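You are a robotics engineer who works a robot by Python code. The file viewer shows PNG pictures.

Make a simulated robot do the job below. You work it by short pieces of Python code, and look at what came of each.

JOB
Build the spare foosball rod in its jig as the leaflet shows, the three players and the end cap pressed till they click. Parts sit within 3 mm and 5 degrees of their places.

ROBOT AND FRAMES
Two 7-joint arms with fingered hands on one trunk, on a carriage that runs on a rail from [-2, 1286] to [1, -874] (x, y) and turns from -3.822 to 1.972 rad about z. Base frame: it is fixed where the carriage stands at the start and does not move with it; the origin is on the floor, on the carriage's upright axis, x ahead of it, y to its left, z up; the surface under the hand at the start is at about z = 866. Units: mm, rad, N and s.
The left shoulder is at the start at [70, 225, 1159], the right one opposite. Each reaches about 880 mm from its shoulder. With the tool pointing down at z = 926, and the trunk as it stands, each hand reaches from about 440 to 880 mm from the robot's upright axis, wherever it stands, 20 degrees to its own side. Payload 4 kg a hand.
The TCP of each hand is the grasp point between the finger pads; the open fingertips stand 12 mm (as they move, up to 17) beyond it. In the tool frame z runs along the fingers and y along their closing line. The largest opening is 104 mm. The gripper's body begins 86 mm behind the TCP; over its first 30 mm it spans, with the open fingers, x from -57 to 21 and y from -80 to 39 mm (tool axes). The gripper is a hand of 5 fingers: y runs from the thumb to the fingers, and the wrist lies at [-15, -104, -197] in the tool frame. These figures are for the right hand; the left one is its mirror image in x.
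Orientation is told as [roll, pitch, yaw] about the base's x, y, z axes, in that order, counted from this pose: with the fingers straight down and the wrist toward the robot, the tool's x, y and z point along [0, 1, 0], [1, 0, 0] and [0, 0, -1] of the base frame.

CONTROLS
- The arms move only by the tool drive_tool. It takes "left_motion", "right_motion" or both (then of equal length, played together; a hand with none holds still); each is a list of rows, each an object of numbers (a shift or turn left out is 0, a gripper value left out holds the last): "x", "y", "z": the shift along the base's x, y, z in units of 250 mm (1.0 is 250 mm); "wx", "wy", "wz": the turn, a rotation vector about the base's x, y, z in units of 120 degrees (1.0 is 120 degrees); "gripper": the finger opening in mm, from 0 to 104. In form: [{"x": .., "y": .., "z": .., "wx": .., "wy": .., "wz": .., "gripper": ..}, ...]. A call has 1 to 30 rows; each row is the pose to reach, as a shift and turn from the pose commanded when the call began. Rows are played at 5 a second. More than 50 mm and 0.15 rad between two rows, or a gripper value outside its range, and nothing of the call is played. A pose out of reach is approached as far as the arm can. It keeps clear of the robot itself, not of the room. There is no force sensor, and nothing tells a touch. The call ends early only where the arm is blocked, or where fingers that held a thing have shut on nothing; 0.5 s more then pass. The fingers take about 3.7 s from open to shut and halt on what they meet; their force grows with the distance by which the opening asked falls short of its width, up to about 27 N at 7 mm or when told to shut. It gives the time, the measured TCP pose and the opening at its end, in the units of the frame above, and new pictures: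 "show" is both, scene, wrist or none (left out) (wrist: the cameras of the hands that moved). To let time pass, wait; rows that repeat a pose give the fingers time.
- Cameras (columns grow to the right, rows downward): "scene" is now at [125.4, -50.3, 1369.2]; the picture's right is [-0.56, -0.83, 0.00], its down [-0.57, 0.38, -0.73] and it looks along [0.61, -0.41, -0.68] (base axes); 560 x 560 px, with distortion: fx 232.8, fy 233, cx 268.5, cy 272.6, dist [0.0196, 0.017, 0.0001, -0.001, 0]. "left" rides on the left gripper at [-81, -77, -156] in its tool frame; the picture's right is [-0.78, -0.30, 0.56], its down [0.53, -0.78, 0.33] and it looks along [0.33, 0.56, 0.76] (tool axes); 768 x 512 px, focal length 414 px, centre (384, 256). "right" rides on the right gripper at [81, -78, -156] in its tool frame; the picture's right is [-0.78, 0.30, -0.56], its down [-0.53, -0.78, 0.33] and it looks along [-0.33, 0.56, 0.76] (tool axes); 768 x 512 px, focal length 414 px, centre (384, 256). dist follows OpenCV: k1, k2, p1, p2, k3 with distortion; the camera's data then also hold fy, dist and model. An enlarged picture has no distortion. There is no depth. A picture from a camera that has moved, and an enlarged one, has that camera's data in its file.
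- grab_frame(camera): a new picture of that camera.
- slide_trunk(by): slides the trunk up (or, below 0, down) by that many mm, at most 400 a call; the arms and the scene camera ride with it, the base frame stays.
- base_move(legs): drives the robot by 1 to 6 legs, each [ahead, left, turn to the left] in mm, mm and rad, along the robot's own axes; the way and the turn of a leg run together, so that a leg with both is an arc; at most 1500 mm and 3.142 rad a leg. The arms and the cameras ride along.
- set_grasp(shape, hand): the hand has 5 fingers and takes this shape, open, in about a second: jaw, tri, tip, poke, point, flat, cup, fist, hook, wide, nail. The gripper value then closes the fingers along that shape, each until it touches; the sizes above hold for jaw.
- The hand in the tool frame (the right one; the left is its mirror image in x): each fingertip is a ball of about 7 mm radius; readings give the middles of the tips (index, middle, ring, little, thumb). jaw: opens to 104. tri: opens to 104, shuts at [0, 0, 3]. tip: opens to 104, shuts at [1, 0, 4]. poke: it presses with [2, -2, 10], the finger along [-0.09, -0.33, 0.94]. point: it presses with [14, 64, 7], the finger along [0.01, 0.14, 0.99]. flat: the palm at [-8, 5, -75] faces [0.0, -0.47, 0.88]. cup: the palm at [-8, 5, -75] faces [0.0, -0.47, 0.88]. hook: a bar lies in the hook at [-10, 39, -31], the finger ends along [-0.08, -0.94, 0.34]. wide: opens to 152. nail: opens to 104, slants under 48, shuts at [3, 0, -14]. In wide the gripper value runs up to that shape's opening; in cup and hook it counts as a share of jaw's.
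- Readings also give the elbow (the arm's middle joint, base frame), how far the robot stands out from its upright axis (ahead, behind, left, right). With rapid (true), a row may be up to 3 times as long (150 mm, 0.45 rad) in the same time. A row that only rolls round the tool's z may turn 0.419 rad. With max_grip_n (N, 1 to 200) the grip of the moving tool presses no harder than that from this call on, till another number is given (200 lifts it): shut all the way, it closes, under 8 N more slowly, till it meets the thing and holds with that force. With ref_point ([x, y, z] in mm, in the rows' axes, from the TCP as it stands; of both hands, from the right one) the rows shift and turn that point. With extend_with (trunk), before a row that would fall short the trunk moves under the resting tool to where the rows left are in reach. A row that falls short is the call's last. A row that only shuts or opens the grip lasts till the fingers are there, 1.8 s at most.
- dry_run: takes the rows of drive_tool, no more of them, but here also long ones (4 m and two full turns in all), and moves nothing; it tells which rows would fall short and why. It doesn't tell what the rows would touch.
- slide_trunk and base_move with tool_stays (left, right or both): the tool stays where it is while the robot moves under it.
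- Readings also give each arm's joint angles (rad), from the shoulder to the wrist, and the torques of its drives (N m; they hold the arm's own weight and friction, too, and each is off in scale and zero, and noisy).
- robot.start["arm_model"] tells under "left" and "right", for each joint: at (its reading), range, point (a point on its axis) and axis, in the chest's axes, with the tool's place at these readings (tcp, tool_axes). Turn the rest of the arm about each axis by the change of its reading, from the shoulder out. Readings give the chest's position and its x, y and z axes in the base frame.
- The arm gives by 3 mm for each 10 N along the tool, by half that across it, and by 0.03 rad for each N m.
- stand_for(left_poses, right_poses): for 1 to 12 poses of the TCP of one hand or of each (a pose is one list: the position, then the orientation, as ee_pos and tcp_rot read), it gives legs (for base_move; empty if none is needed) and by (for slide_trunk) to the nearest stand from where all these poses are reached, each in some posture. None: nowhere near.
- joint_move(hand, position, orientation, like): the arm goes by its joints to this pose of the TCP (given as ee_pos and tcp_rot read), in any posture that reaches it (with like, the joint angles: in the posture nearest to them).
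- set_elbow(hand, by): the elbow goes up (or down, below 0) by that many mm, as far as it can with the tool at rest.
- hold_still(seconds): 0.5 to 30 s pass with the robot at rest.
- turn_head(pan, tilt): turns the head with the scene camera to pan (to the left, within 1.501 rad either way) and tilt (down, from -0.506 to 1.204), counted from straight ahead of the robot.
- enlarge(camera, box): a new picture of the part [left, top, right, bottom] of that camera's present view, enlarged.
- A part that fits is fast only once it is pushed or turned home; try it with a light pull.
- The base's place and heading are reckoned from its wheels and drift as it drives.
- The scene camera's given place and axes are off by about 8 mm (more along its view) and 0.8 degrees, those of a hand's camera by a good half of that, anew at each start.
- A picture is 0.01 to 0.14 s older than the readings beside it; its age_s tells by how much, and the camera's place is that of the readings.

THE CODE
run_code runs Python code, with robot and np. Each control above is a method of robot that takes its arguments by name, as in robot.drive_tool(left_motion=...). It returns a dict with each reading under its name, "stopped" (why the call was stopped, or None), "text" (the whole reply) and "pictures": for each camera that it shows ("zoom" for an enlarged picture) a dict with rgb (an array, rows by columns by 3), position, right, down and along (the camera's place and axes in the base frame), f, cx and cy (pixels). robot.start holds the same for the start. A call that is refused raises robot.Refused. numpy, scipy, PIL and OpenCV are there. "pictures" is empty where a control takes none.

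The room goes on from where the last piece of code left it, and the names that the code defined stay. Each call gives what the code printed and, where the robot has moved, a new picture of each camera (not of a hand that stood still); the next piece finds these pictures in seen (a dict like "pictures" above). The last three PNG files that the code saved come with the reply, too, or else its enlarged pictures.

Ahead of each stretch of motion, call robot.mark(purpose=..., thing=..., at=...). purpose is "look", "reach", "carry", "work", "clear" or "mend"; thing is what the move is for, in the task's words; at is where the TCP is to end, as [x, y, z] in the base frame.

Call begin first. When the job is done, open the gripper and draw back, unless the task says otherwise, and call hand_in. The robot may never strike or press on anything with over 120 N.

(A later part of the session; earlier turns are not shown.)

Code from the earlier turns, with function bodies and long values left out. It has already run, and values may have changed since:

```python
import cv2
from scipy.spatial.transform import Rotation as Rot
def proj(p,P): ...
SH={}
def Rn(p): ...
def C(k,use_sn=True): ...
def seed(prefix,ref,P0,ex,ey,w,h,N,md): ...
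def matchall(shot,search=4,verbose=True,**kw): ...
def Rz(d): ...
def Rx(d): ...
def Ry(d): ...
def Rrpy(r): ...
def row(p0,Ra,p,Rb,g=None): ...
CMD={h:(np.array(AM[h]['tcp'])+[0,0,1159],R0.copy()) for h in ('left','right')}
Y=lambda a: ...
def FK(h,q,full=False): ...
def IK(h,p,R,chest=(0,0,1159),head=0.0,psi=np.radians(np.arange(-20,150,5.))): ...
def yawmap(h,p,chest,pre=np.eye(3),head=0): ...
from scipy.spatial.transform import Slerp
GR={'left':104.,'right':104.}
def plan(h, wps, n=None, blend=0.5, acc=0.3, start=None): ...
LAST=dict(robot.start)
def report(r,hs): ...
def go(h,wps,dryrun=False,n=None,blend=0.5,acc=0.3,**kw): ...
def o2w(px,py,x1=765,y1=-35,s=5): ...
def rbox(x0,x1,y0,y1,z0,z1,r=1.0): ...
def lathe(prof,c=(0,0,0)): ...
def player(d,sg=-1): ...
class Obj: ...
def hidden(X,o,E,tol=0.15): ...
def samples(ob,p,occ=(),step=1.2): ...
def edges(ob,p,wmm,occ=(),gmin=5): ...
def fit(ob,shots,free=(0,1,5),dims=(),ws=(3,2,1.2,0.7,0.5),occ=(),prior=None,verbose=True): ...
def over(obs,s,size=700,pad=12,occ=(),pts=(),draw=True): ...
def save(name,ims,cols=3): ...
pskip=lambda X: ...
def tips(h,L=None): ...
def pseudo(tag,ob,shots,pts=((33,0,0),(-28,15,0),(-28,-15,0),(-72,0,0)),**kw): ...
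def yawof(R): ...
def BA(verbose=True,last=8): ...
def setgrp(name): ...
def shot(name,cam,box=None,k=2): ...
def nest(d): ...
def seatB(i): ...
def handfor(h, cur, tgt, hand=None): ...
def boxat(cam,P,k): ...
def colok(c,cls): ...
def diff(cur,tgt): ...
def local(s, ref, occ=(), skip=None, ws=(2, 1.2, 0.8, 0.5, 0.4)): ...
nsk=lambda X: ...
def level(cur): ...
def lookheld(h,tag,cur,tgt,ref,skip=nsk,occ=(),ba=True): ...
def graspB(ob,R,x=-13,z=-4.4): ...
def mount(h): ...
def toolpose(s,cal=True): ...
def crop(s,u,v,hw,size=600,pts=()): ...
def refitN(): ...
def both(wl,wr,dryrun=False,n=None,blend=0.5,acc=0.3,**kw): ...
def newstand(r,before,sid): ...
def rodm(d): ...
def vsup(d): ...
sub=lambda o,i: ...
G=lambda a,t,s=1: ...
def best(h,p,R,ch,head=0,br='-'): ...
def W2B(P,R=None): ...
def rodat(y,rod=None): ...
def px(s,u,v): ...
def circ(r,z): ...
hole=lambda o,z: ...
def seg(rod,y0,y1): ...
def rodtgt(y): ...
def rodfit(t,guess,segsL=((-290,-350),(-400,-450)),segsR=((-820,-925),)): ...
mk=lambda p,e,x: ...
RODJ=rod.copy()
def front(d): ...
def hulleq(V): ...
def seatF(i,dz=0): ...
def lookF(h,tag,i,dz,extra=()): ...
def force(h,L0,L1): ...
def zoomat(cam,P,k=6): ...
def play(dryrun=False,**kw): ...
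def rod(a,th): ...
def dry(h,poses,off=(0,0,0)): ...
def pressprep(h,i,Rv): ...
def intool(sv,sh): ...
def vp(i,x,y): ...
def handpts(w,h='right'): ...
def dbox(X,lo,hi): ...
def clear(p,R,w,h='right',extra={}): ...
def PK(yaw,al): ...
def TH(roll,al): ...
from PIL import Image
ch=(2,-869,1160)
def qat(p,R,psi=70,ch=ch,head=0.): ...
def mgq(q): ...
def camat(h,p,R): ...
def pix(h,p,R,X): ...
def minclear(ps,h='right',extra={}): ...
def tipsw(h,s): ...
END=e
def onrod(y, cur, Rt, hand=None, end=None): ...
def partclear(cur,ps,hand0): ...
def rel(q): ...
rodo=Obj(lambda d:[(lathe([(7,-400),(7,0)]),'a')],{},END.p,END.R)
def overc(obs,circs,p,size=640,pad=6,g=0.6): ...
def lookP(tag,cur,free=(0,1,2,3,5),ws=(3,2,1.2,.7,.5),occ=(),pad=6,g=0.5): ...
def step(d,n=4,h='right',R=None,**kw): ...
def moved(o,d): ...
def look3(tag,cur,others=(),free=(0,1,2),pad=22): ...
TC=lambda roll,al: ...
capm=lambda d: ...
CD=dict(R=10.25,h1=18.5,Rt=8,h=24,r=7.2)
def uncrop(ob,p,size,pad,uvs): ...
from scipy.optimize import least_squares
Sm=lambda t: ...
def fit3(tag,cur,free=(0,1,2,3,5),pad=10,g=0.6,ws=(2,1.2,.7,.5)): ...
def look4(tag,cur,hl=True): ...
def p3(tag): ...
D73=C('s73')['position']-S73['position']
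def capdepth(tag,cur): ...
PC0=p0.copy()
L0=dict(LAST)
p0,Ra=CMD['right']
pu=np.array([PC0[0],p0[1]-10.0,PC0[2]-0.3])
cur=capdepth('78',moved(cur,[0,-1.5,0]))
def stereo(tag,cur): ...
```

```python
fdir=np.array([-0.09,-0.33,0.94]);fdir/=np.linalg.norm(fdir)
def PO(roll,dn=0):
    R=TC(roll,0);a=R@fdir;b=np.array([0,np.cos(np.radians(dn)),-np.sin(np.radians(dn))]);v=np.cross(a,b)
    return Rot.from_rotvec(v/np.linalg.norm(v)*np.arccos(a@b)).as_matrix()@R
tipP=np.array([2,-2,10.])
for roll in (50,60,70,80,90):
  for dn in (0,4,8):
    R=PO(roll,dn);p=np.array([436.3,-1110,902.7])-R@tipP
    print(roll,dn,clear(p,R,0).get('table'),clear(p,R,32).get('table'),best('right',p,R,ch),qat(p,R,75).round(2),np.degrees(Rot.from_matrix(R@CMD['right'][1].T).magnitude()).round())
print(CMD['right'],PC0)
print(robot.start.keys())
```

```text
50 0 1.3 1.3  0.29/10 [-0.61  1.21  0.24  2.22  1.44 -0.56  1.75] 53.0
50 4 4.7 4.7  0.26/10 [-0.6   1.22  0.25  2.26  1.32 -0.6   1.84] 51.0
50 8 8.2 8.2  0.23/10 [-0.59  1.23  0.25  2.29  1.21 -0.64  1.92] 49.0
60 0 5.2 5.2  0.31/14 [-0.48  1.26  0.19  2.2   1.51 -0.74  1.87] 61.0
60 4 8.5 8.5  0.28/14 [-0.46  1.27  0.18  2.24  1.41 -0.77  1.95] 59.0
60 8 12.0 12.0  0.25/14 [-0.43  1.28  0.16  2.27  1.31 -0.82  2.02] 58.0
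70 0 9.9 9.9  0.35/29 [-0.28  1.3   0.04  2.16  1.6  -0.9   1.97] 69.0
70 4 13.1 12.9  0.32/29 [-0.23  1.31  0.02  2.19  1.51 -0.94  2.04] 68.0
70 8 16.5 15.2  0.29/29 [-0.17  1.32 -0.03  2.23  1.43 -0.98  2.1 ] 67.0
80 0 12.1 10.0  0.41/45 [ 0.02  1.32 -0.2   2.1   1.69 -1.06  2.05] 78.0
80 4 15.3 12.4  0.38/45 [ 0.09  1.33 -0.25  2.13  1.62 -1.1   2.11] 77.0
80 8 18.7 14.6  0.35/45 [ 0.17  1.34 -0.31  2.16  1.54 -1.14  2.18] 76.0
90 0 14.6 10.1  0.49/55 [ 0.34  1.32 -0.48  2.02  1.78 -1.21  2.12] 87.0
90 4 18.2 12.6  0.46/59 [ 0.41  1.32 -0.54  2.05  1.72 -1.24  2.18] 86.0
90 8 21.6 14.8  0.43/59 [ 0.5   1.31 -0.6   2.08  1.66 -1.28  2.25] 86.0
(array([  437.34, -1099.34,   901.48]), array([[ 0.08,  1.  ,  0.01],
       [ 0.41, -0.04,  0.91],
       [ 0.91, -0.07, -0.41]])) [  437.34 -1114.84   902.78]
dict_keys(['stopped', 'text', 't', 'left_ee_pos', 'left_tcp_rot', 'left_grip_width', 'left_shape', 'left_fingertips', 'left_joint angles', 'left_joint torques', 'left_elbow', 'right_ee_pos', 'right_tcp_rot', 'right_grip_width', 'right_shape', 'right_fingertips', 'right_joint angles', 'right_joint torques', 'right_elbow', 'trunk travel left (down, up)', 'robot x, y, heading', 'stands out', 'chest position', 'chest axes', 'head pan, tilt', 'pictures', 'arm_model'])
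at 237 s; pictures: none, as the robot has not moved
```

```python
RP=PO(68,5);PH=W2B(np.array([436.2,-1126,902.6]))+[0.6,0,0]-RP@tipP
p0,Ra=CMD['right'];p1=p0+[0,4.5,0.3];RPIN=Ra.copy()
S=Slerp([0,1],Rot.from_matrix([Ra,RP]));Sm=lambda t:S(t).as_matrix()
wps=[(p1+[0,-28,1.5],Sm(0.1),None,10),(PH+[0,0,5],Sm(0.6),None),(PH,RP,None)]
cm=CMD['right'];CMD['right']=(p1,Ra);ps=plan('right',wps);CMD['right']=cm
cb=dict(cap=((426,-1111,892.4),(446.4,-1088,913)))
for p,R,g in ps: print(p.round(1),clear(p,R,31,'right',cb),qat(p,R,75).round(2))
d=play(True,right=ps);print(d)
if d.startswith('every') and minclear([(p,R,31) for p,R,g in ps])['table']>6:
    robot.mark(purpose='work',thing='end cap',at=(PH+[0,18,0]).tolist())
    step(p1-p0,3)
    play(right=[(p1,Ra,31)])
    go('right',wps)
    r=robot.set_grasp(shape='poke',hand='right');report(r,['right'])
    cur=capdepth('79',moved(cur,[0,1.5,0]))
    shot('s79b','scene',boxat('scene',END.p+[0,-20,0],6),6)
    tt=tips('right');print(tt)
    save('b.png',[(255*(over([cur],s,640,35,pts=[(tt[0],7)])/255.)**0.6).astype(np.uint8) for s in ('r79','s79b','l79')])
```

```text
[  437.3 -1096.2   901.9] {'table': 10.5, 'rod': 5.9, 'cap': 3.0} [-0.38  1.2  -0.01  2.09  2.02 -0.41  0.31]
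[  437.3 -1100.4   902.1] {'table': 10.5, 'rod': 5.8, 'cap': 3.0} [-0.4   1.2   0.01  2.09  2.02 -0.42  0.33]
[  437.3 -1107.4   902.5] {'table': 10.4, 'rod': 6.0, 'cap': 2.9} [-0.43  1.21  0.05  2.09  2.02 -0.44  0.36]
[  437.3 -1116.6   903. ] {'table': 10.4, 'rod': 8.8, 'cap': 2.8} [-0.47  1.21  0.1   2.08  2.01 -0.46  0.4 ]
[  437.  -1123.5   903.8] {'table': 10.4, 'rod': 12.4, 'cap': 4.6} [-0.51  1.21  0.16  2.09  1.94 -0.48  0.55]
[  436.2 -1126.9   905. ] {'table': 10.7, 'rod': 14.4, 'cap': 5.6} [-0.54  1.22  0.21  2.12  1.8  -0.51  0.8 ]
[  435.4 -1129.9   906.3] {'table': 11.9, 'rod': 16.4, 'cap': 6.5} [-0.56  1.23  0.25  2.14  1.69 -0.56  1.05]
[  434.6 -1132.9   907.5] {'table': 13.9, 'rod': 18.6, 'cap': 8.1} [-0.57  1.24  0.28  2.16  1.61 -0.62  1.27]
[  434. -1135.   908.] {'table': 14.6, 'rod': 19.9, 'cap': 9.3} [-0.57  1.26  0.29  2.18  1.56 -0.69  1.46]
[  433.9 -1135.5   907. ] {'table': 13.6, 'rod': 19.1, 'cap': 8.6} [-0.53  1.27  0.27  2.19  1.52 -0.76  1.63]
[  433.9 -1135.5   905.5] {'table': 12.9, 'rod': 17.7, 'cap': 7.6} [-0.47  1.29  0.23  2.19  1.51 -0.83  1.79]
[  433.9 -1135.5   904.5] {'table': 12.8, 'rod': 16.8, 'cap': 7.1} [-0.42  1.3   0.19  2.19  1.51 -0.88  1.89]
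[  433.9 -1135.5   903.8] {'table': 12.9, 'rod': 16.2, 'cap': 6.9} [-0.38  1.31  0.16  2.18  1.52 -0.91  1.95]
[  433.9 -1135.5   903.6] {'table': 13.0, 'rod': 16.1, 'cap': 6.9} [-0.36  1.31  0.15  2.18  1.52 -0.92  1.97]
every row is in reach
right fingertips at the last pose, as now bent (base frame): [[441.0, -1138.0, 891.0], [414.0, -1187.0, 923.0], [396.0, -1193.0, 921.0], [384.0, -1196.0, 919.0], [432.0, -1127.0, 916.0]]
right t 237.9 pos [437.6, -1095.9, 902.2] err [ 0.26 -1.06  0.42] rot err [-3.57 -2.33 -7.79] grip 16.4
  q [-0.335, 1.34, -0.15, 2.089, 2.34, -0.281, 0.042] tau [7.61, 13.74, 6.02, 3.72, 0.42, 0.13, 0.02] elbow [65.1, -1421.6, 1078.6] chest [0.8, -868.4, 1162.3]
  tips [[0.6, 13.6, 3.6], [-8.0, -2.7, -58.2], [-25.5, -4.5, -66.1], [-38.1, -5.2, -70.5], [2.2, -14.3, 3.1]]
right joints allow a turn about the tool's z of [0.175, -3.316]
right t 239.2 pos [437.5, -1095.7, 902.3] err [ 0.16 -0.86  0.52] rot err [-3.57 -2.33 -7.79] grip 32.3
  q [-0.337, 1.342, -0.147, 2.091, 2.34, -0.279, 0.042] tau [7.43, 13.79, 5.91, 3.19, 0.35, 0.24, 0.03] elbow [65.1, -1421.6, 1078.6] chest [0.8, -868.1, 1162.3]
  tips [[0.4, 23.4, 4.0], [-7.8, -4.0, -49.0], [-25.4, -7.0, -57.0], [-37.3, -7.7, -65.3], [1.0, -23.0, 3.0]]
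right joints allow a turn about the tool's z of [0.175, -3.316]
14 rows
right t 242.5 pos [433.2, -1135.6, 905.0] err [-0.7  -0.11  1.38] rot err [-8.99 -1.24 -1.71] grip 32.4
  q [-0.834, 1.531, 0.487, 2.182, 1.618, -0.686, 1.977] tau [9.21, 10.59, 5.89, 1.59, 0.36, 0.46, 0.0] elbow [81.5, -1435.2, 1146.6] chest [1.0, -868.2, 1161.8]
  tips [[0.4, 23.4, 4.0], [-7.7, -3.7, -47.1], [-24.9, -7.4, -54.6], [-36.4, -7.8, -61.3], [0.9, -23.7, 2.9]]
right joints allow a turn about the tool's z of [1.571, -0.698]
STOPPED the arm was blocked; the commanded pose is now the measured one
t: 243.9
left_ee_pos: [402.3, -543.2, 978.4]
left_tcp_rot: [-0.003, -0.203, -1.569]
left_grip_width: 42.4
left_shape: tip
left_fingertips: [[-0.2, 27.4, 2.3], [8.5, -4.6, -46.7], [24.2, -7.4, -55.9], [36.1, -9.1, -61.6], [0.0, -27.8, 2.5]]
left_joint angles: [1.395, 1.52, -1.421, 1.88, 2.377, -1.288, -1.344]
left_joint torques: [9.22, 0.24, 7.06, 1.15, 0.78, 0.03, -0.03]
left_elbow: [107.3, -302.5, 1159.9]
right_ee_pos: [437.6, -1132.4, 922.9]
right_tcp_rot: [0.866, 1.002, -0.856]
right_grip_width: 0.0
right_shape: poke
right_fingertips: [[1.7, 19.9, 6.9], [-9.8, 8.0, -16.9], [-26.7, 13.3, -11.8], [-47.2, 17.0, -20.2], [28.9, 24.6, -33.8]]
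right_joint angles: [-0.796, 1.518, 0.52, 2.21, 1.62, -0.738, 2.018]
right_joint torques: [8.21, 9.69, 5.93, 1.77, 0.31, 0.46, 0.05]
right_elbow: [80.0, -1431.5, 1141.3]
trunk travel left (down, up): [-658.0, 282.0]
robot x, y, heading: [-2.3, -869.8, -0.0]
stands out: [476.0, 228.0, 2375.0, 636.0]
chest position: [3.1, -871.4, 1159.1]
chest axes: [[1.0, -0.0004, -0.002], [0.0005, 1.0, 0.0024], [0.002, -0.0024, 1.0]]
head pan, tilt: [-0.002, 0.848]
stopped: the arm was blocked; the commanded pose is now the measured one
right t 243.9 pos [437.6, -1132.4, 922.9] err [ 3.7   3.09 19.28] rot err [ 0.25 -8.94 -5.28] grip 0.0
  q [-0.796, 1.518, 0.52, 2.21, 1.62, -0.738, 2.018] tau [8.21, 9.69, 5.93, 1.77, 0.31, 0.46, 0.05] elbow [80.0, -1431.5, 1141.3] chest [3.1, -871.4, 1159.1]
  tips [[1.7, 19.9, 6.9], [-9.8, 8.0, -16.9], [-26.7, 13.3, -11.8], [-47.2, 17.0, -20.2], [28.9, 24.6, -33.8]]
player 3 shift in view [0.   1.18 0.  ]
p [  436.03 -1088.96   902.74] rpy [90.   62.05  0.06] n [61] med 0.04 sd [0.1  0.13] {}
depth 11.76 x off -0.04
local r79 [ 1.44 -0.01  0.09] 68
local l79 [0.19 0.   0.2 ] 24
[[  447.67 -1134.31   904.42]
 [  427.83 -1150.47   918.04]
 [  415.43 -1146.96   904.86]
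 [  396.26 -1154.89   896.26]
 [  465.23 -1174.95   925.83]]
at 244 s; pictures: scene, right, left, a.png, b.png
```

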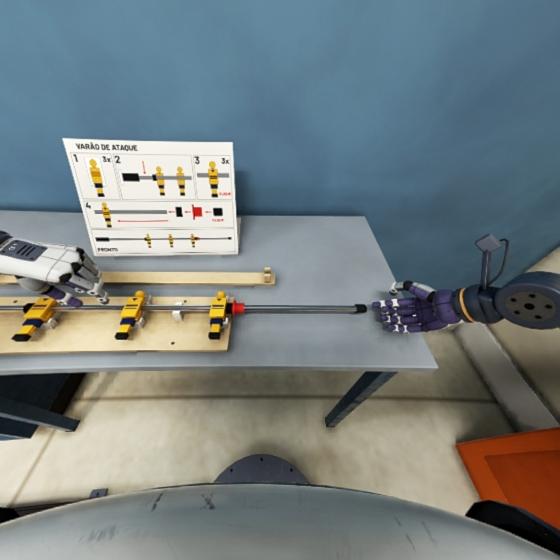

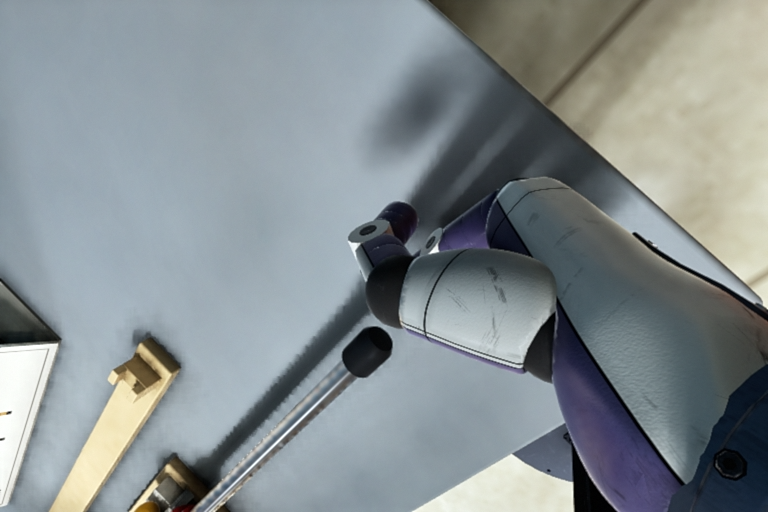

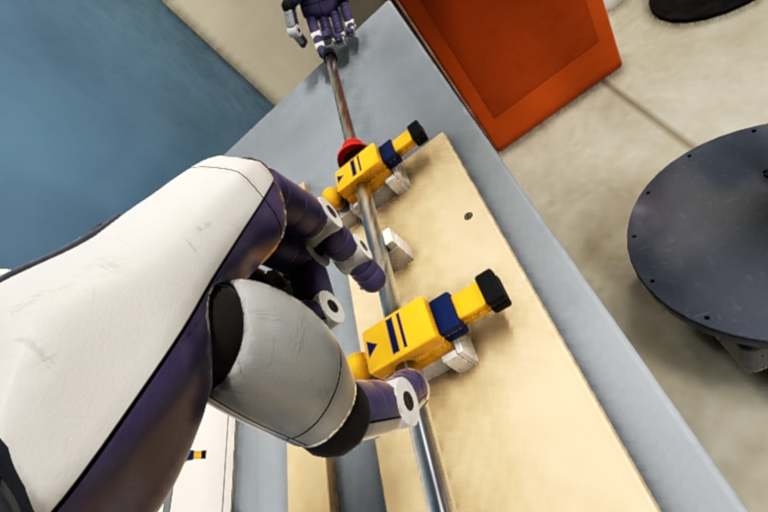

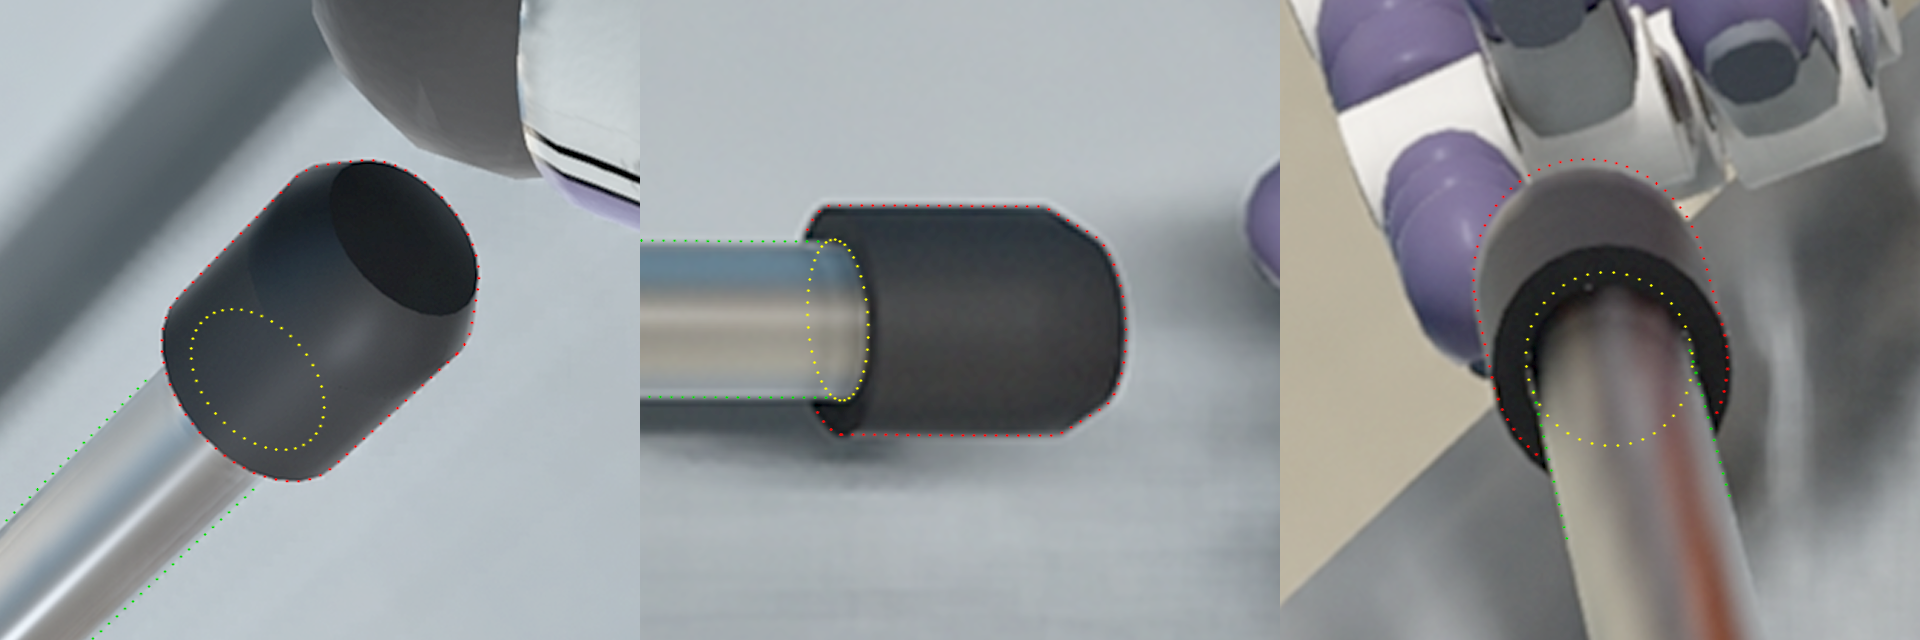

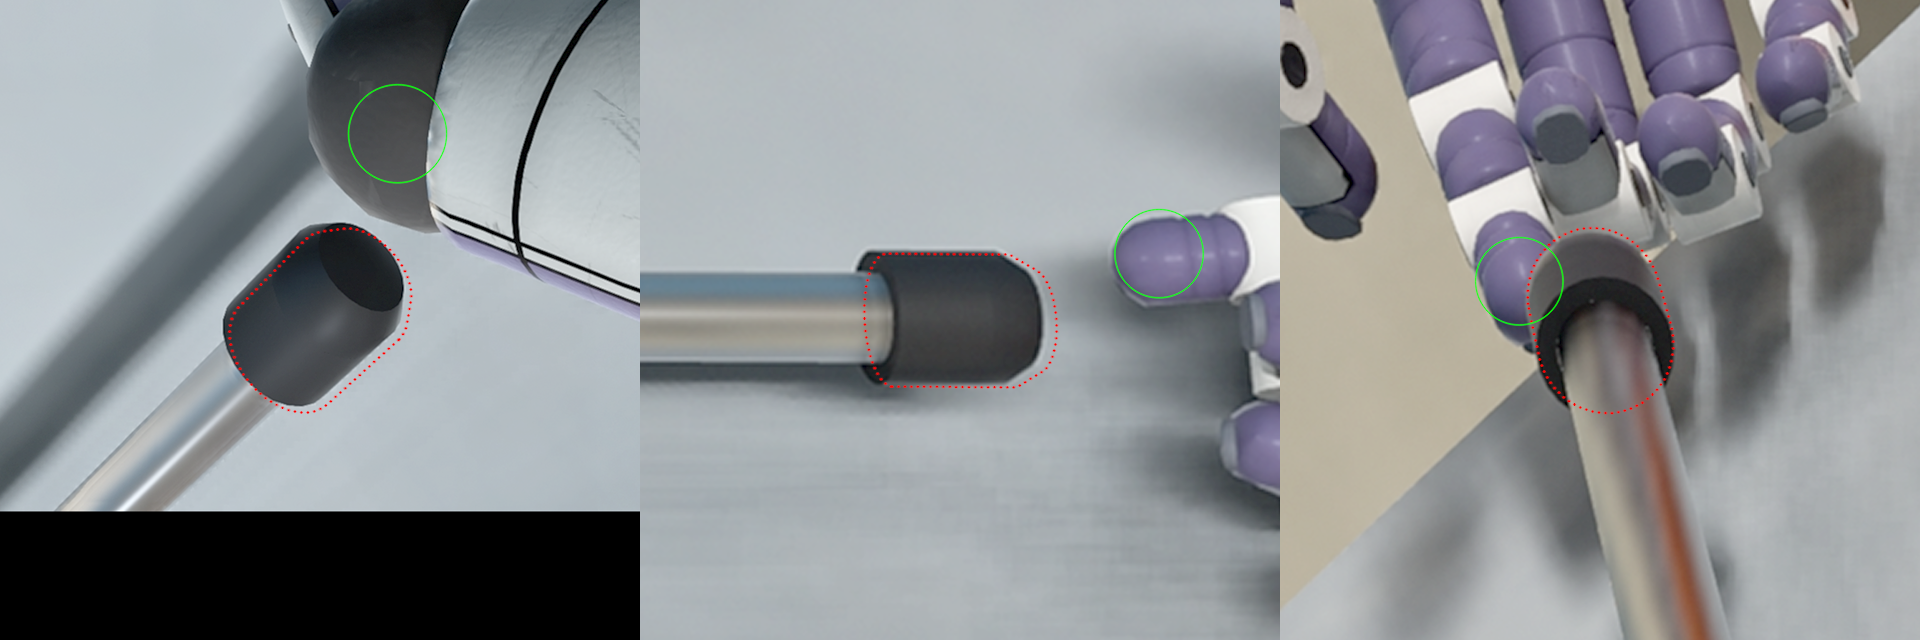

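```python
r=robot.hold_still(seconds=1.0)
for h in ('left','right'): CMD[h]=(np.array(r[h+'_ee_pos']),Rrpy(r[h+'_tcp_rot']))
report(r,['right','left'])
print(tips('right'))
shot('s80','scene',[340,260,460,380],5);shot('l80','left',[250,0,410,110],5)
Image.fromarray(SH['s80']['rgb']).save('a.png');Image.fromarray(SH['l80']['rgb']).save('b.png')
```

```text
right t 244.9 pos [435.8, -1129.0, 925.9] err [0. 0. 0.] rot err [0. 0. 0.] grip 0.0
  q [-0.798, 1.513, 0.517, 2.21, 1.618, -0.726, 2.005] tau [8.28, 10.2, 5.88, 1.81, 0.31, 0.53, 0.02] elbow [78.6, -1431.3, 1140.8] chest [3.5, -867.7, 1160.3]
  tips [[2.9, 0.2, 3.0], [-8.5, -4.1, -48.3], [-25.6, -7.1, -55.0], [-37.0, -9.2, -62.0], [5.4, -3.3, -41.0]]
left t 244.9 pos [399.9, -540.0, 976.7] err [0. 0. 0.] rot err [0. 0. 0.] grip 42.4
  q [1.393, 1.522, -1.422, 1.88, 2.377, -1.286, -1.347] tau [8.56, -0.11, 6.95, 1.03, 0.85, 0.17, -0.03] elbow [109.3, -305.0, 1157.1] chest [3.5, -867.7, 1160.3]
  tips [[-0.2, 27.4, 2.3], [8.5, -4.6, -46.7], [24.2, -7.4, -55.9], [36.1, -9.1, -61.6], [0.0, -27.8, 2.5]]
[[  439.15 -1126.51   925.92]
 [  416.1  -1170.99   942.35]
 [  398.06 -1174.92   939.98]
 [  385.45 -1179.81   939.36]
 [  430.56 -1165.44   945.02]]
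at 245 s; pictures: scene, a.png, b.png
```

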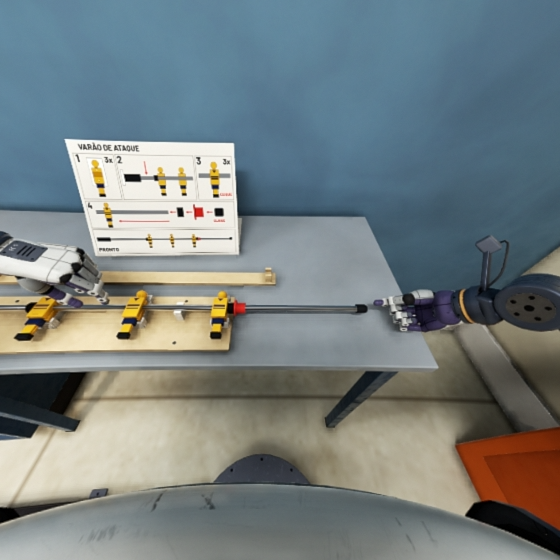

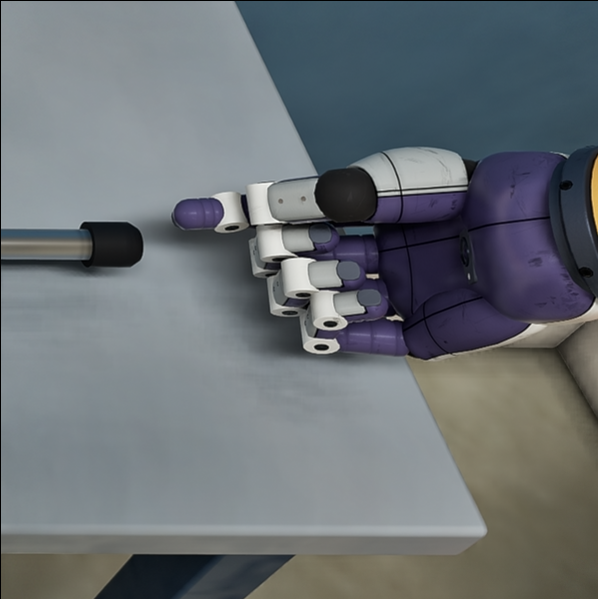

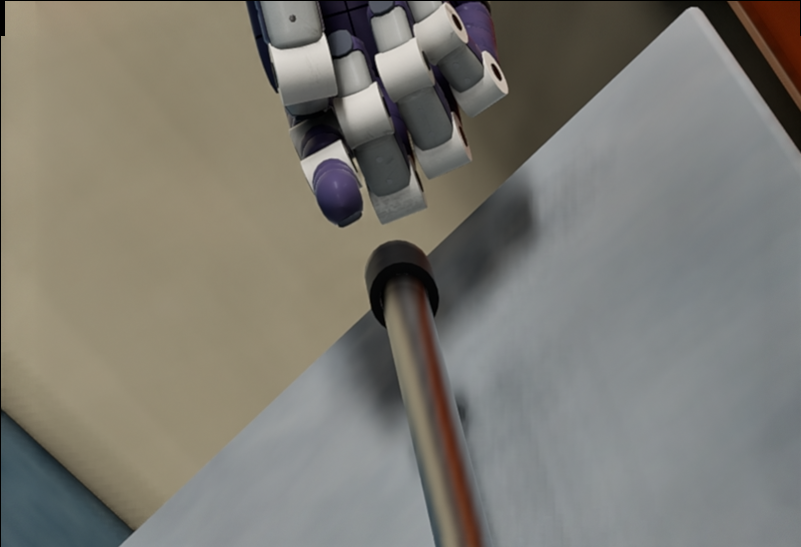

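```python
GR['right']=0
cur=capdepth('80',cur);print('cap end',cur.pt([0,0,CD['h']]))
p0,Ra=CMD['right']
pt=p0+[-2.6,2.5,-23.0]
robot.mark(purpose='mend',thing='end cap',at=pt.tolist())
go('right',[(pt,Ra,None,8)],acc=0.5)
cur=capdepth('81',cur)
shot('s81b','scene',boxat('scene',END.p+[0,-20,0],6),6)
ps_=local('s81b',cur,[rodo]);pl_=local('l81',cur,[rodo]);pr_=local('r81',cur,[rodo],ws=(5,3,2,1.2,.8,.5))
tt=tips('right');print(tt[0])
save('b.png',[(255*(over([cur],s,640,22,pts=[(tt[0],7)])/255.)**0.7).astype(np.uint8) for s in (pr_,ps_,pl_)])
```

```text
player 3 shift in view [0.11 1.04 0.  ]
p [  436.15 -1088.86   902.74] rpy [90.   62.05  0.06] n [61] med 0.04 sd [0.1  0.13] {}
depth 11.85 x off 0.08
local r80 [1.13 1.26 1.32] 48
local l80 [-0.14 -0.    0.07] 24
cap end [  436.17 -1111.65   902.74]
5 rows
right t 246.2 pos [433.9, -1125.5, 901.5] err [ 0.7  1.  -1.4] rot err [ 0.36 -0.4  -0.84] grip 0.0
  q [-0.836, 1.557, 0.45, 2.196, 1.587, -0.62, 2.009] tau [8.41, 10.53, 5.75, 1.92, 0.2, 0.55, 0.1] elbow [84.5, -1434.5, 1150.4] chest [3.2, -867.4, 1160.3]
  tips [[2.9, 0.2, 3.0], [-8.5, -4.1, -48.3], [-25.6, -7.1, -55.0], [-37.0, -9.2, -62.0], [5.4, -3.3, -41.0]]
right joints allow a turn about the tool's z of [1.571, -1.571]
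player 3 shift in view [-0.04  1.01  0.  ]
p [  436.06 -1088.79   902.74] rpy [90.   62.05  0.06] n [61] med 0.05 sd [0.1  0.14] {}
depth 11.93 x off -0.01
local r81 [0.74 0.59 0.83] 65
local l81 [-0.05 -0.   -0.02] 24
local s81b [ 0.69  1.63 -0.23] 61
local l81 [ 0.45  0.51 -0.86] 50
local r81 [0.74 0.59 0.83] 65
[  437.25 -1123.01   901.52]
at 246 s; pictures: scene, right, a.png, b.png
```

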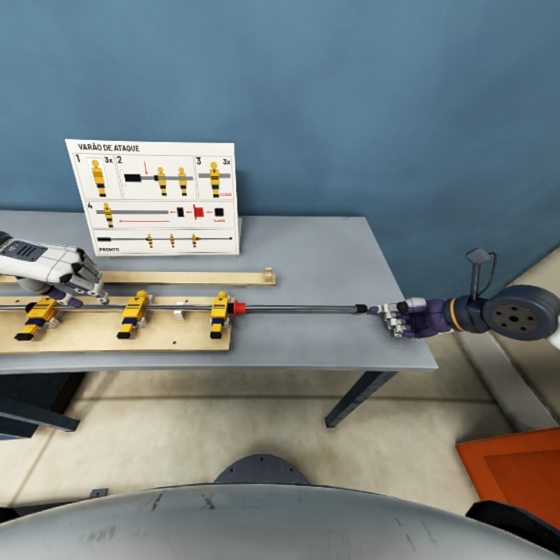

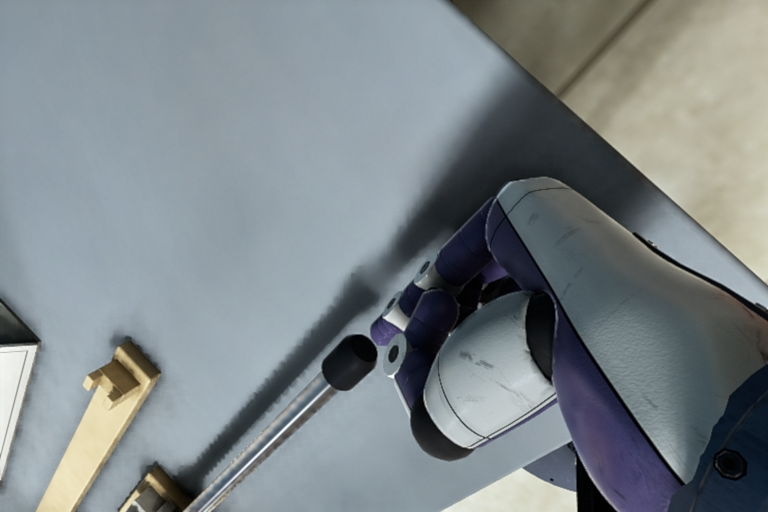

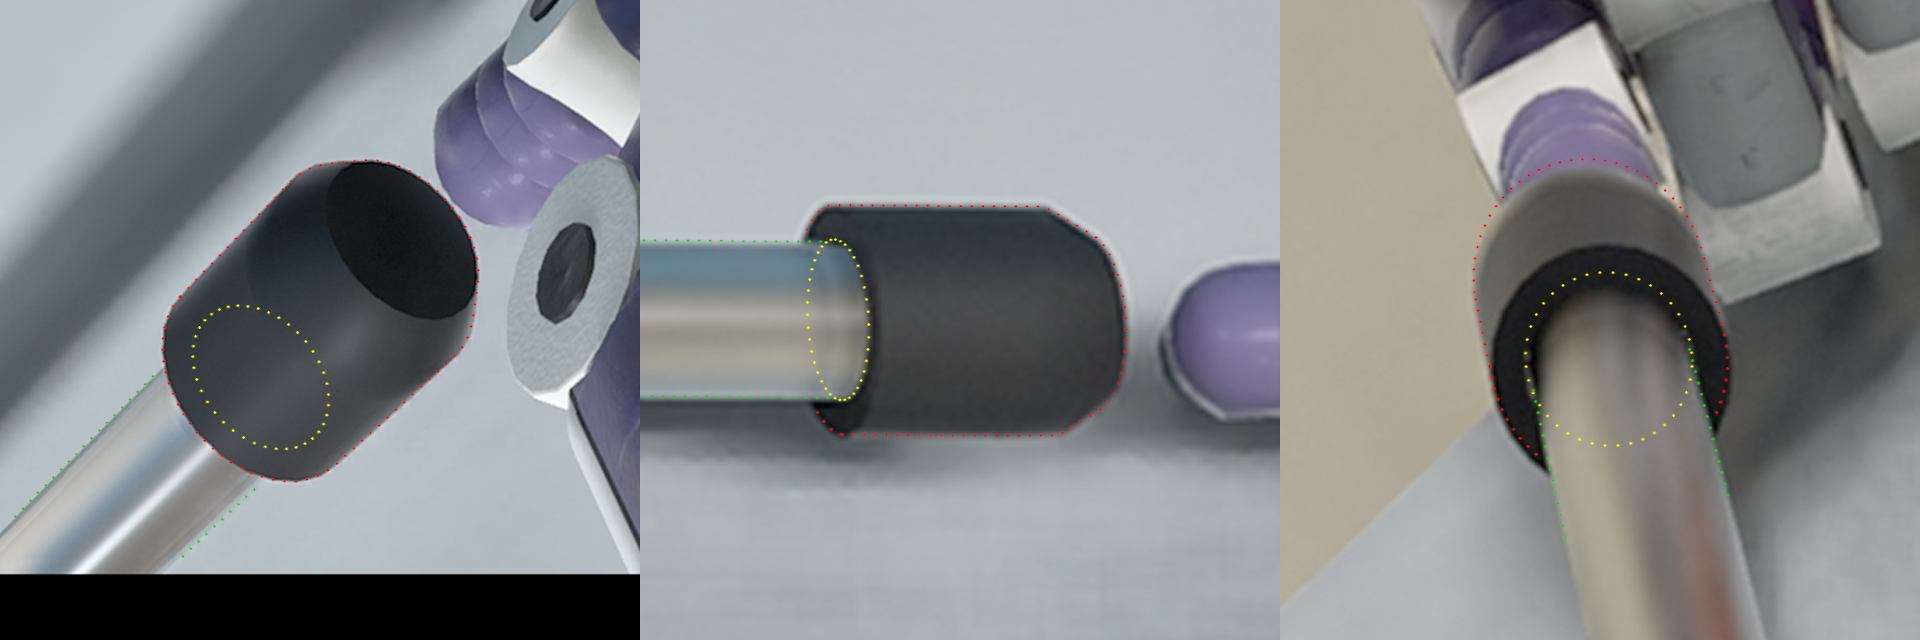

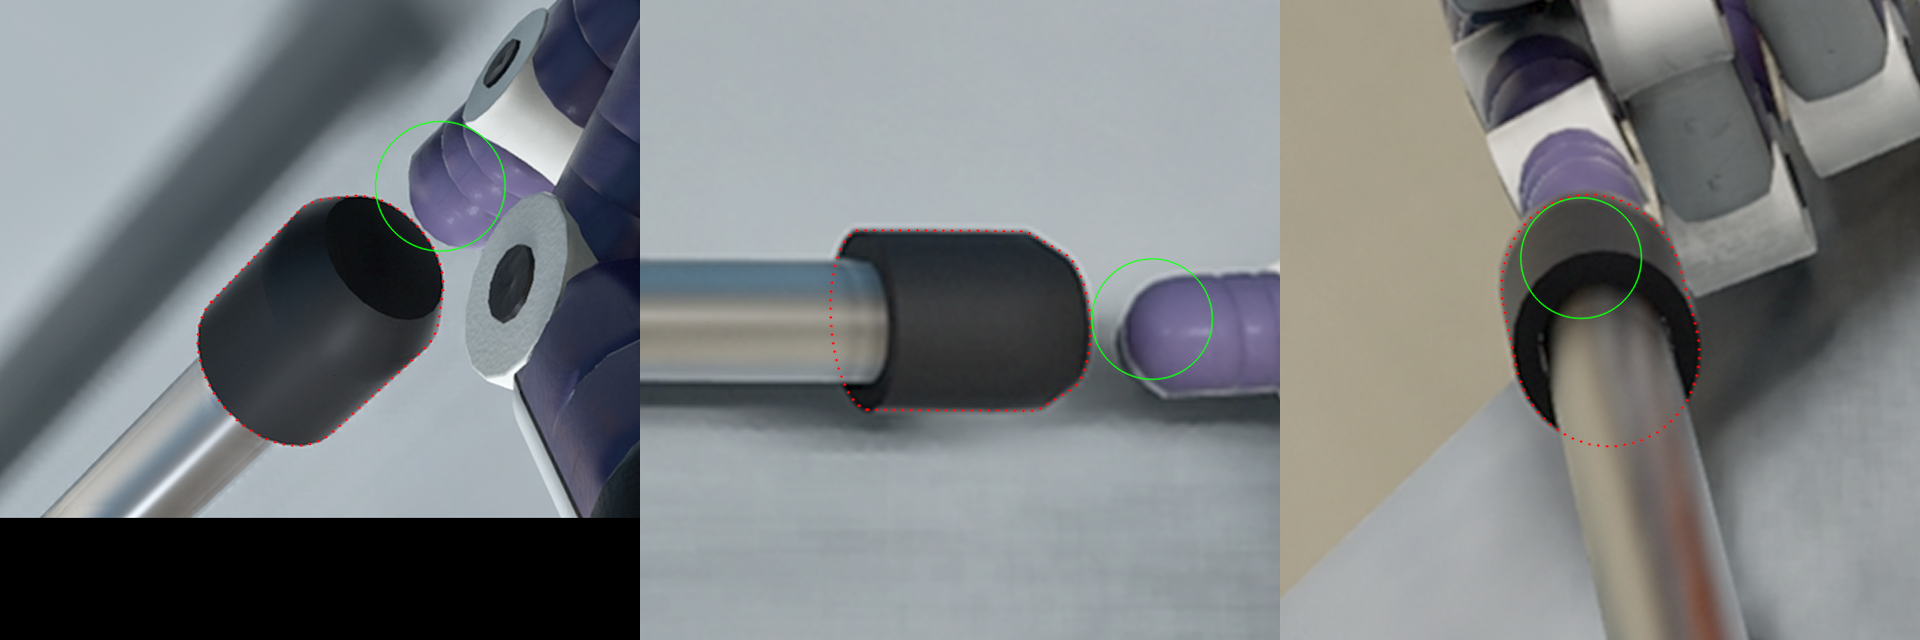

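```python
a=uncrop(cur,pr_,640,22,[(470,188)])[0];b=uncrop(cur,ps_,640,22,[(1180-640,335)])[0]
r=least_squares(lambda X:np.r_[(proj(pr_,X)-a)*0.11,(proj(ps_,X)-b)*0.45],tt[0]);print(r.x,r.fun)
off=np.clip(np.array([436.1,0,902.6])-r.x*[1,0,1],-2.5,2.5);gap=cur.pt([0,0,22.4])[1]-r.x[1]-7;print(off,gap)
p0,Ra=CMD['right'];L0=dict(LAST);PK0=p0+off+[0,gap,0]
robot.mark(purpose='work',thing='end cap',at=(PK0+[0,14,0]).tolist())
go('right',[(PK0+[0,-2,0],Ra,None,3),(PK0+[0,14,0],Ra,None,3)],blend=0.2,acc=0.6,max_grip_n=200)
print(force('right',L0,LAST))
cur=capdepth('82',moved(cur,[0,1.5,0]))
```

```text
[  434.92 -1125.61   901.61] [-0.09 -0.02  0.03  0.06]
[1.18 0.   0.99] 7.425096808052103
9 rows
right t 248.3 pos [436.0, -1118.2, 900.2] err [  1.62 -13.13  -3.69] rot err [-3.32 -0.79 -8.48] grip 0.0
  q [-0.848, 1.628, 0.426, 2.217, 1.524, -0.555, 2.119] tau [8.15, 12.88, 5.49, 9.42, 1.49, 1.86, -0.32] elbow [103.7, -1432.3, 1169.4] chest [0.9, -873.1, 1164.1]
  tips [[2.9, 0.2, 3.0], [-8.5, -4.1, -48.3], [-25.6, -7.1, -55.0], [-37.0, -9.2, -62.0], [5.4, -3.3, -41.0]]
right joints allow a turn about the tool's z of [1.571, -6.283]
[ -1.4  -20.46   2.75]
player 3 shift in view [0.05 1.03 0.  ]
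p [  436.37 -1088.69   902.74] rpy [90.   62.05  0.06] n [61] med 0.05 sd [0.1  0.14] {}
depth 12.02 x off 0.30
local r82 [ 0.8  -0.64 -0.33] 45
local l82 [0.27 0.   0.07] 24
at 248 s; pictures: scene, right, left, a.png
```

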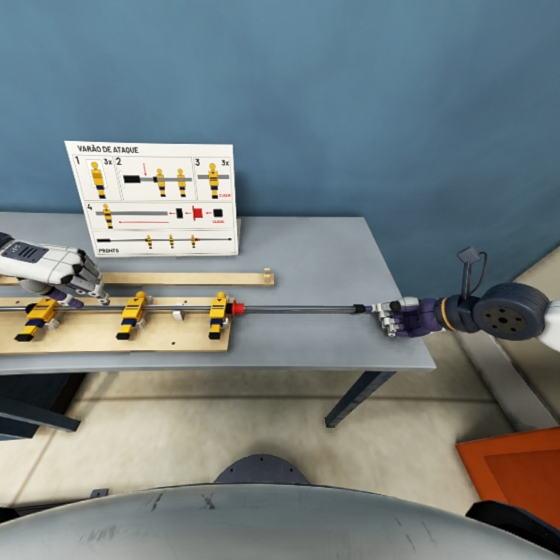

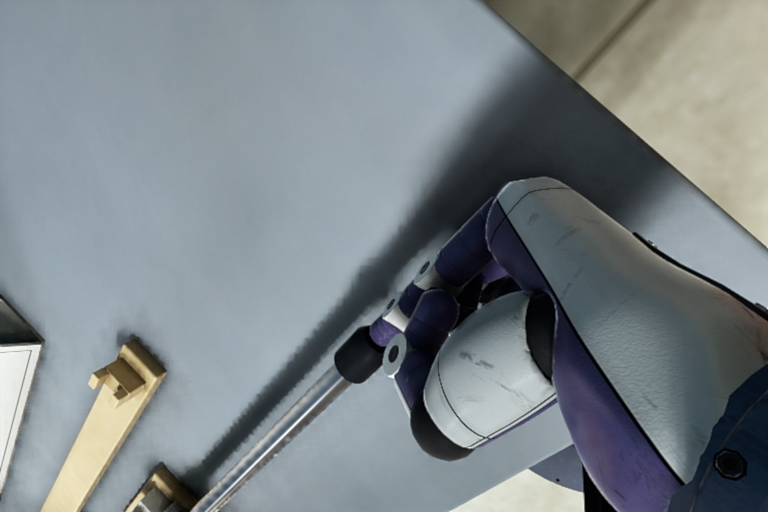

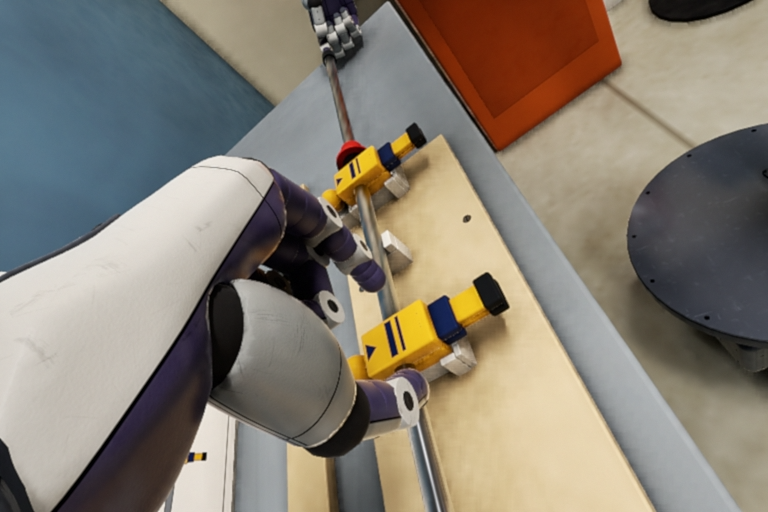

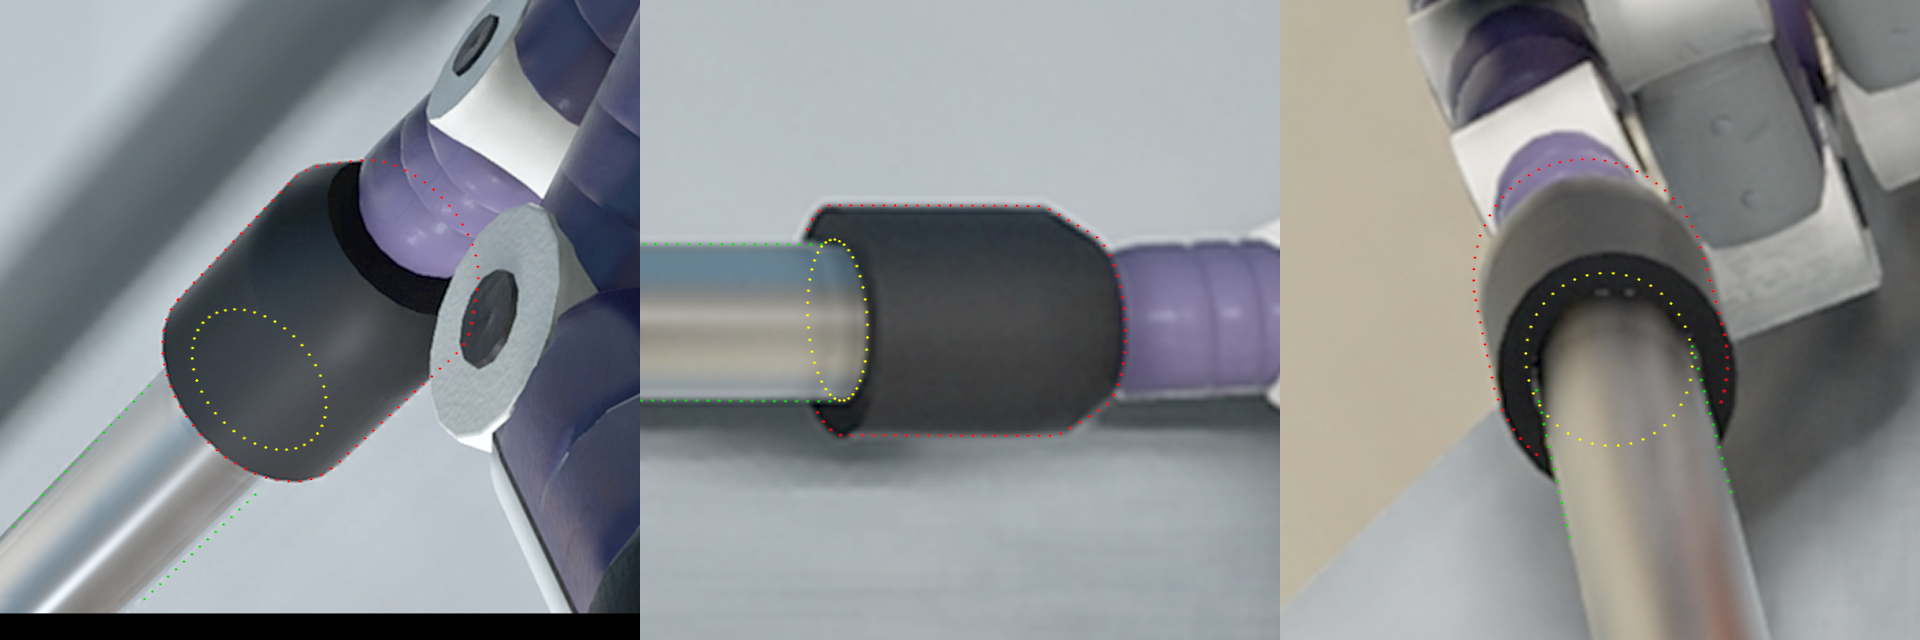

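```python
def ortho(p,x0,x1,y0,y1,z,k=6):
    xs=np.arange(x1,x0,-1/k);ys=np.arange(y1,y0,-1/k);X=np.stack(np.meshgrid(xs,ys,indexing='ij')+(np.full((len(xs),len(ys)),z),) if isinstance(np.meshgrid(xs,ys),tuple) else np.meshgrid(xs,ys,indexing='ij')+[np.full((len(xs),len(ys)),z)],-1)
    uv=proj(p,X.reshape(-1,3)).reshape(len(xs),len(ys),2).astype(np.float32)
    return cv2.remap(p['rgb'],uv[...,0],uv[...,1],cv2.INTER_CUBIC)
def shiftof(pa,pb,box,z,m=4,k=6):
    a=ortho(pa,*box,z,k);b=ortho(pb,box[0]-m,box[1]+m,box[2]-m,box[3]+m,z,k)
    r=cv2.matchTemplate(b,a,cv2.TM_CCOEFF_NORMED);_,mx,_,(j,i)=cv2.minMaxLoc(r)
    f=lambda a,b,c:0.5*(a-c)/(a-2*b+c)
    di=f(*r[i-1:i+2,j]) if 0<i<r.shape[0]-1 else 0;dj=f(*r[i,j-1:j+2]) if 0<j<r.shape[1]-1 else 0
    return np.round([m-(i+di)/k,m-(j+dj)/k,mx],2)
ims=[]
for t in range(73,83):
    pb=C('s%dp'%t);pa=C('s73p')
    print(t,'player',shiftof(pa,pb,(422,456,-788,-759),915.5),'board',shiftof(pa,pb,(345,385,-804,-790),872),'nest',shiftof(pa,pb,(398,410,-798,-791.5),890),'bear',shiftof(pa,pb,(415,457,-833,-803),905),'cap',shiftof(C('s81'),C('s%d'%t),(424,448,-1094,-1082),902.7) if t>73 else '', C('s%dp'%t)['position'].round(1))
    ims.append(ortho(pb,340,500,-840,-740,895,4))
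save('a.png',ims,5)
save('b.png',[(255*(ortho(C('s%d'%t),411,461,-1125,-1075,902.7,8)/255.)**0.6).astype(np.uint8) for t in range(73,83)],5)
```

```text
73 player [ 0. -0.  1.] board [0. 0. 1.] nest [ 0. -0.  1.] bear [0. 0. 1.] cap  [ 134.6 -877.6 1357. ]
74 player [-0.04  0.03  1.  ] board [0.01 0.02 1.  ] nest [-0.01  0.02  1.  ] bear [-0.1   0.03  1.  ] cap [ 0.17 -3.46  0.89] [ 134.6 -877.6 1357. ]
75 player [0.12 0.05 1.  ] board [0.03 0.02 1.  ] nest [0.25 0.13 0.94] bear [0.2  0.09 1.  ] cap [0.47 0.36 0.83] [ 134.  -880.1 1357.1]
76 player [ 0.09 -0.01  1.  ] board [ 0.02 -0.07  1.  ] nest [0.13 0.02 0.97] bear [0.16 0.04 1.  ] cap [0.33 4.   0.62] [ 134.2 -880.6 1357.1]
77 player [0.54 0.23 1.  ] board [ 0.04 -0.02  1.  ] nest [0.12 0.08 0.96] bear [1.26 0.3  0.99] cap [ 1.92 -0.82  0.71] [ 134.6 -878.2 1357. ]
78 player [-0.05 -0.03  1.  ] board [-0.03  0.03  1.  ] nest [-0.03  0.03  0.98] bear [-0.15 -2.48  0.99] cap [-0.1   0.13  0.68] [ 134.5 -877.3 1357. ]
79 player [-0.    1.17  1.  ] board [-0.   0.1  1. ] nest [0.13 0.18 0.98] bear [-0.2   0.24  1.  ] cap [0.03 0.01 1.  ] [ 137.  -881.  1354.9]
80 player [0.12 1.05 1.  ] board [0.21 0.02 1.  ] nest [0.23 0.09 0.97] bear [-0.08  0.05  1.  ] cap [ 0.13 -0.04  1.  ] [ 134.9 -877.9 1356.3]
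81 player [-0.02  1.02  1.  ] board [ 0.08 -0.01  1.  ] nest [ 0.04 -0.01  0.99] bear [-0.21  0.02  1.  ] cap [0. 0. 1.] [ 134.5 -877.6 1356.3]
82 player [0.06 1.02 1.  ] board [-0.03 -0.04  1.  ] nest [0.14 0.07 0.96] bear [0.1  0.12 0.99] cap [0.3  0.13 1.  ] [ 133.8 -882.6 1358.7]
at 248 s; pictures: a.png, b.png
```

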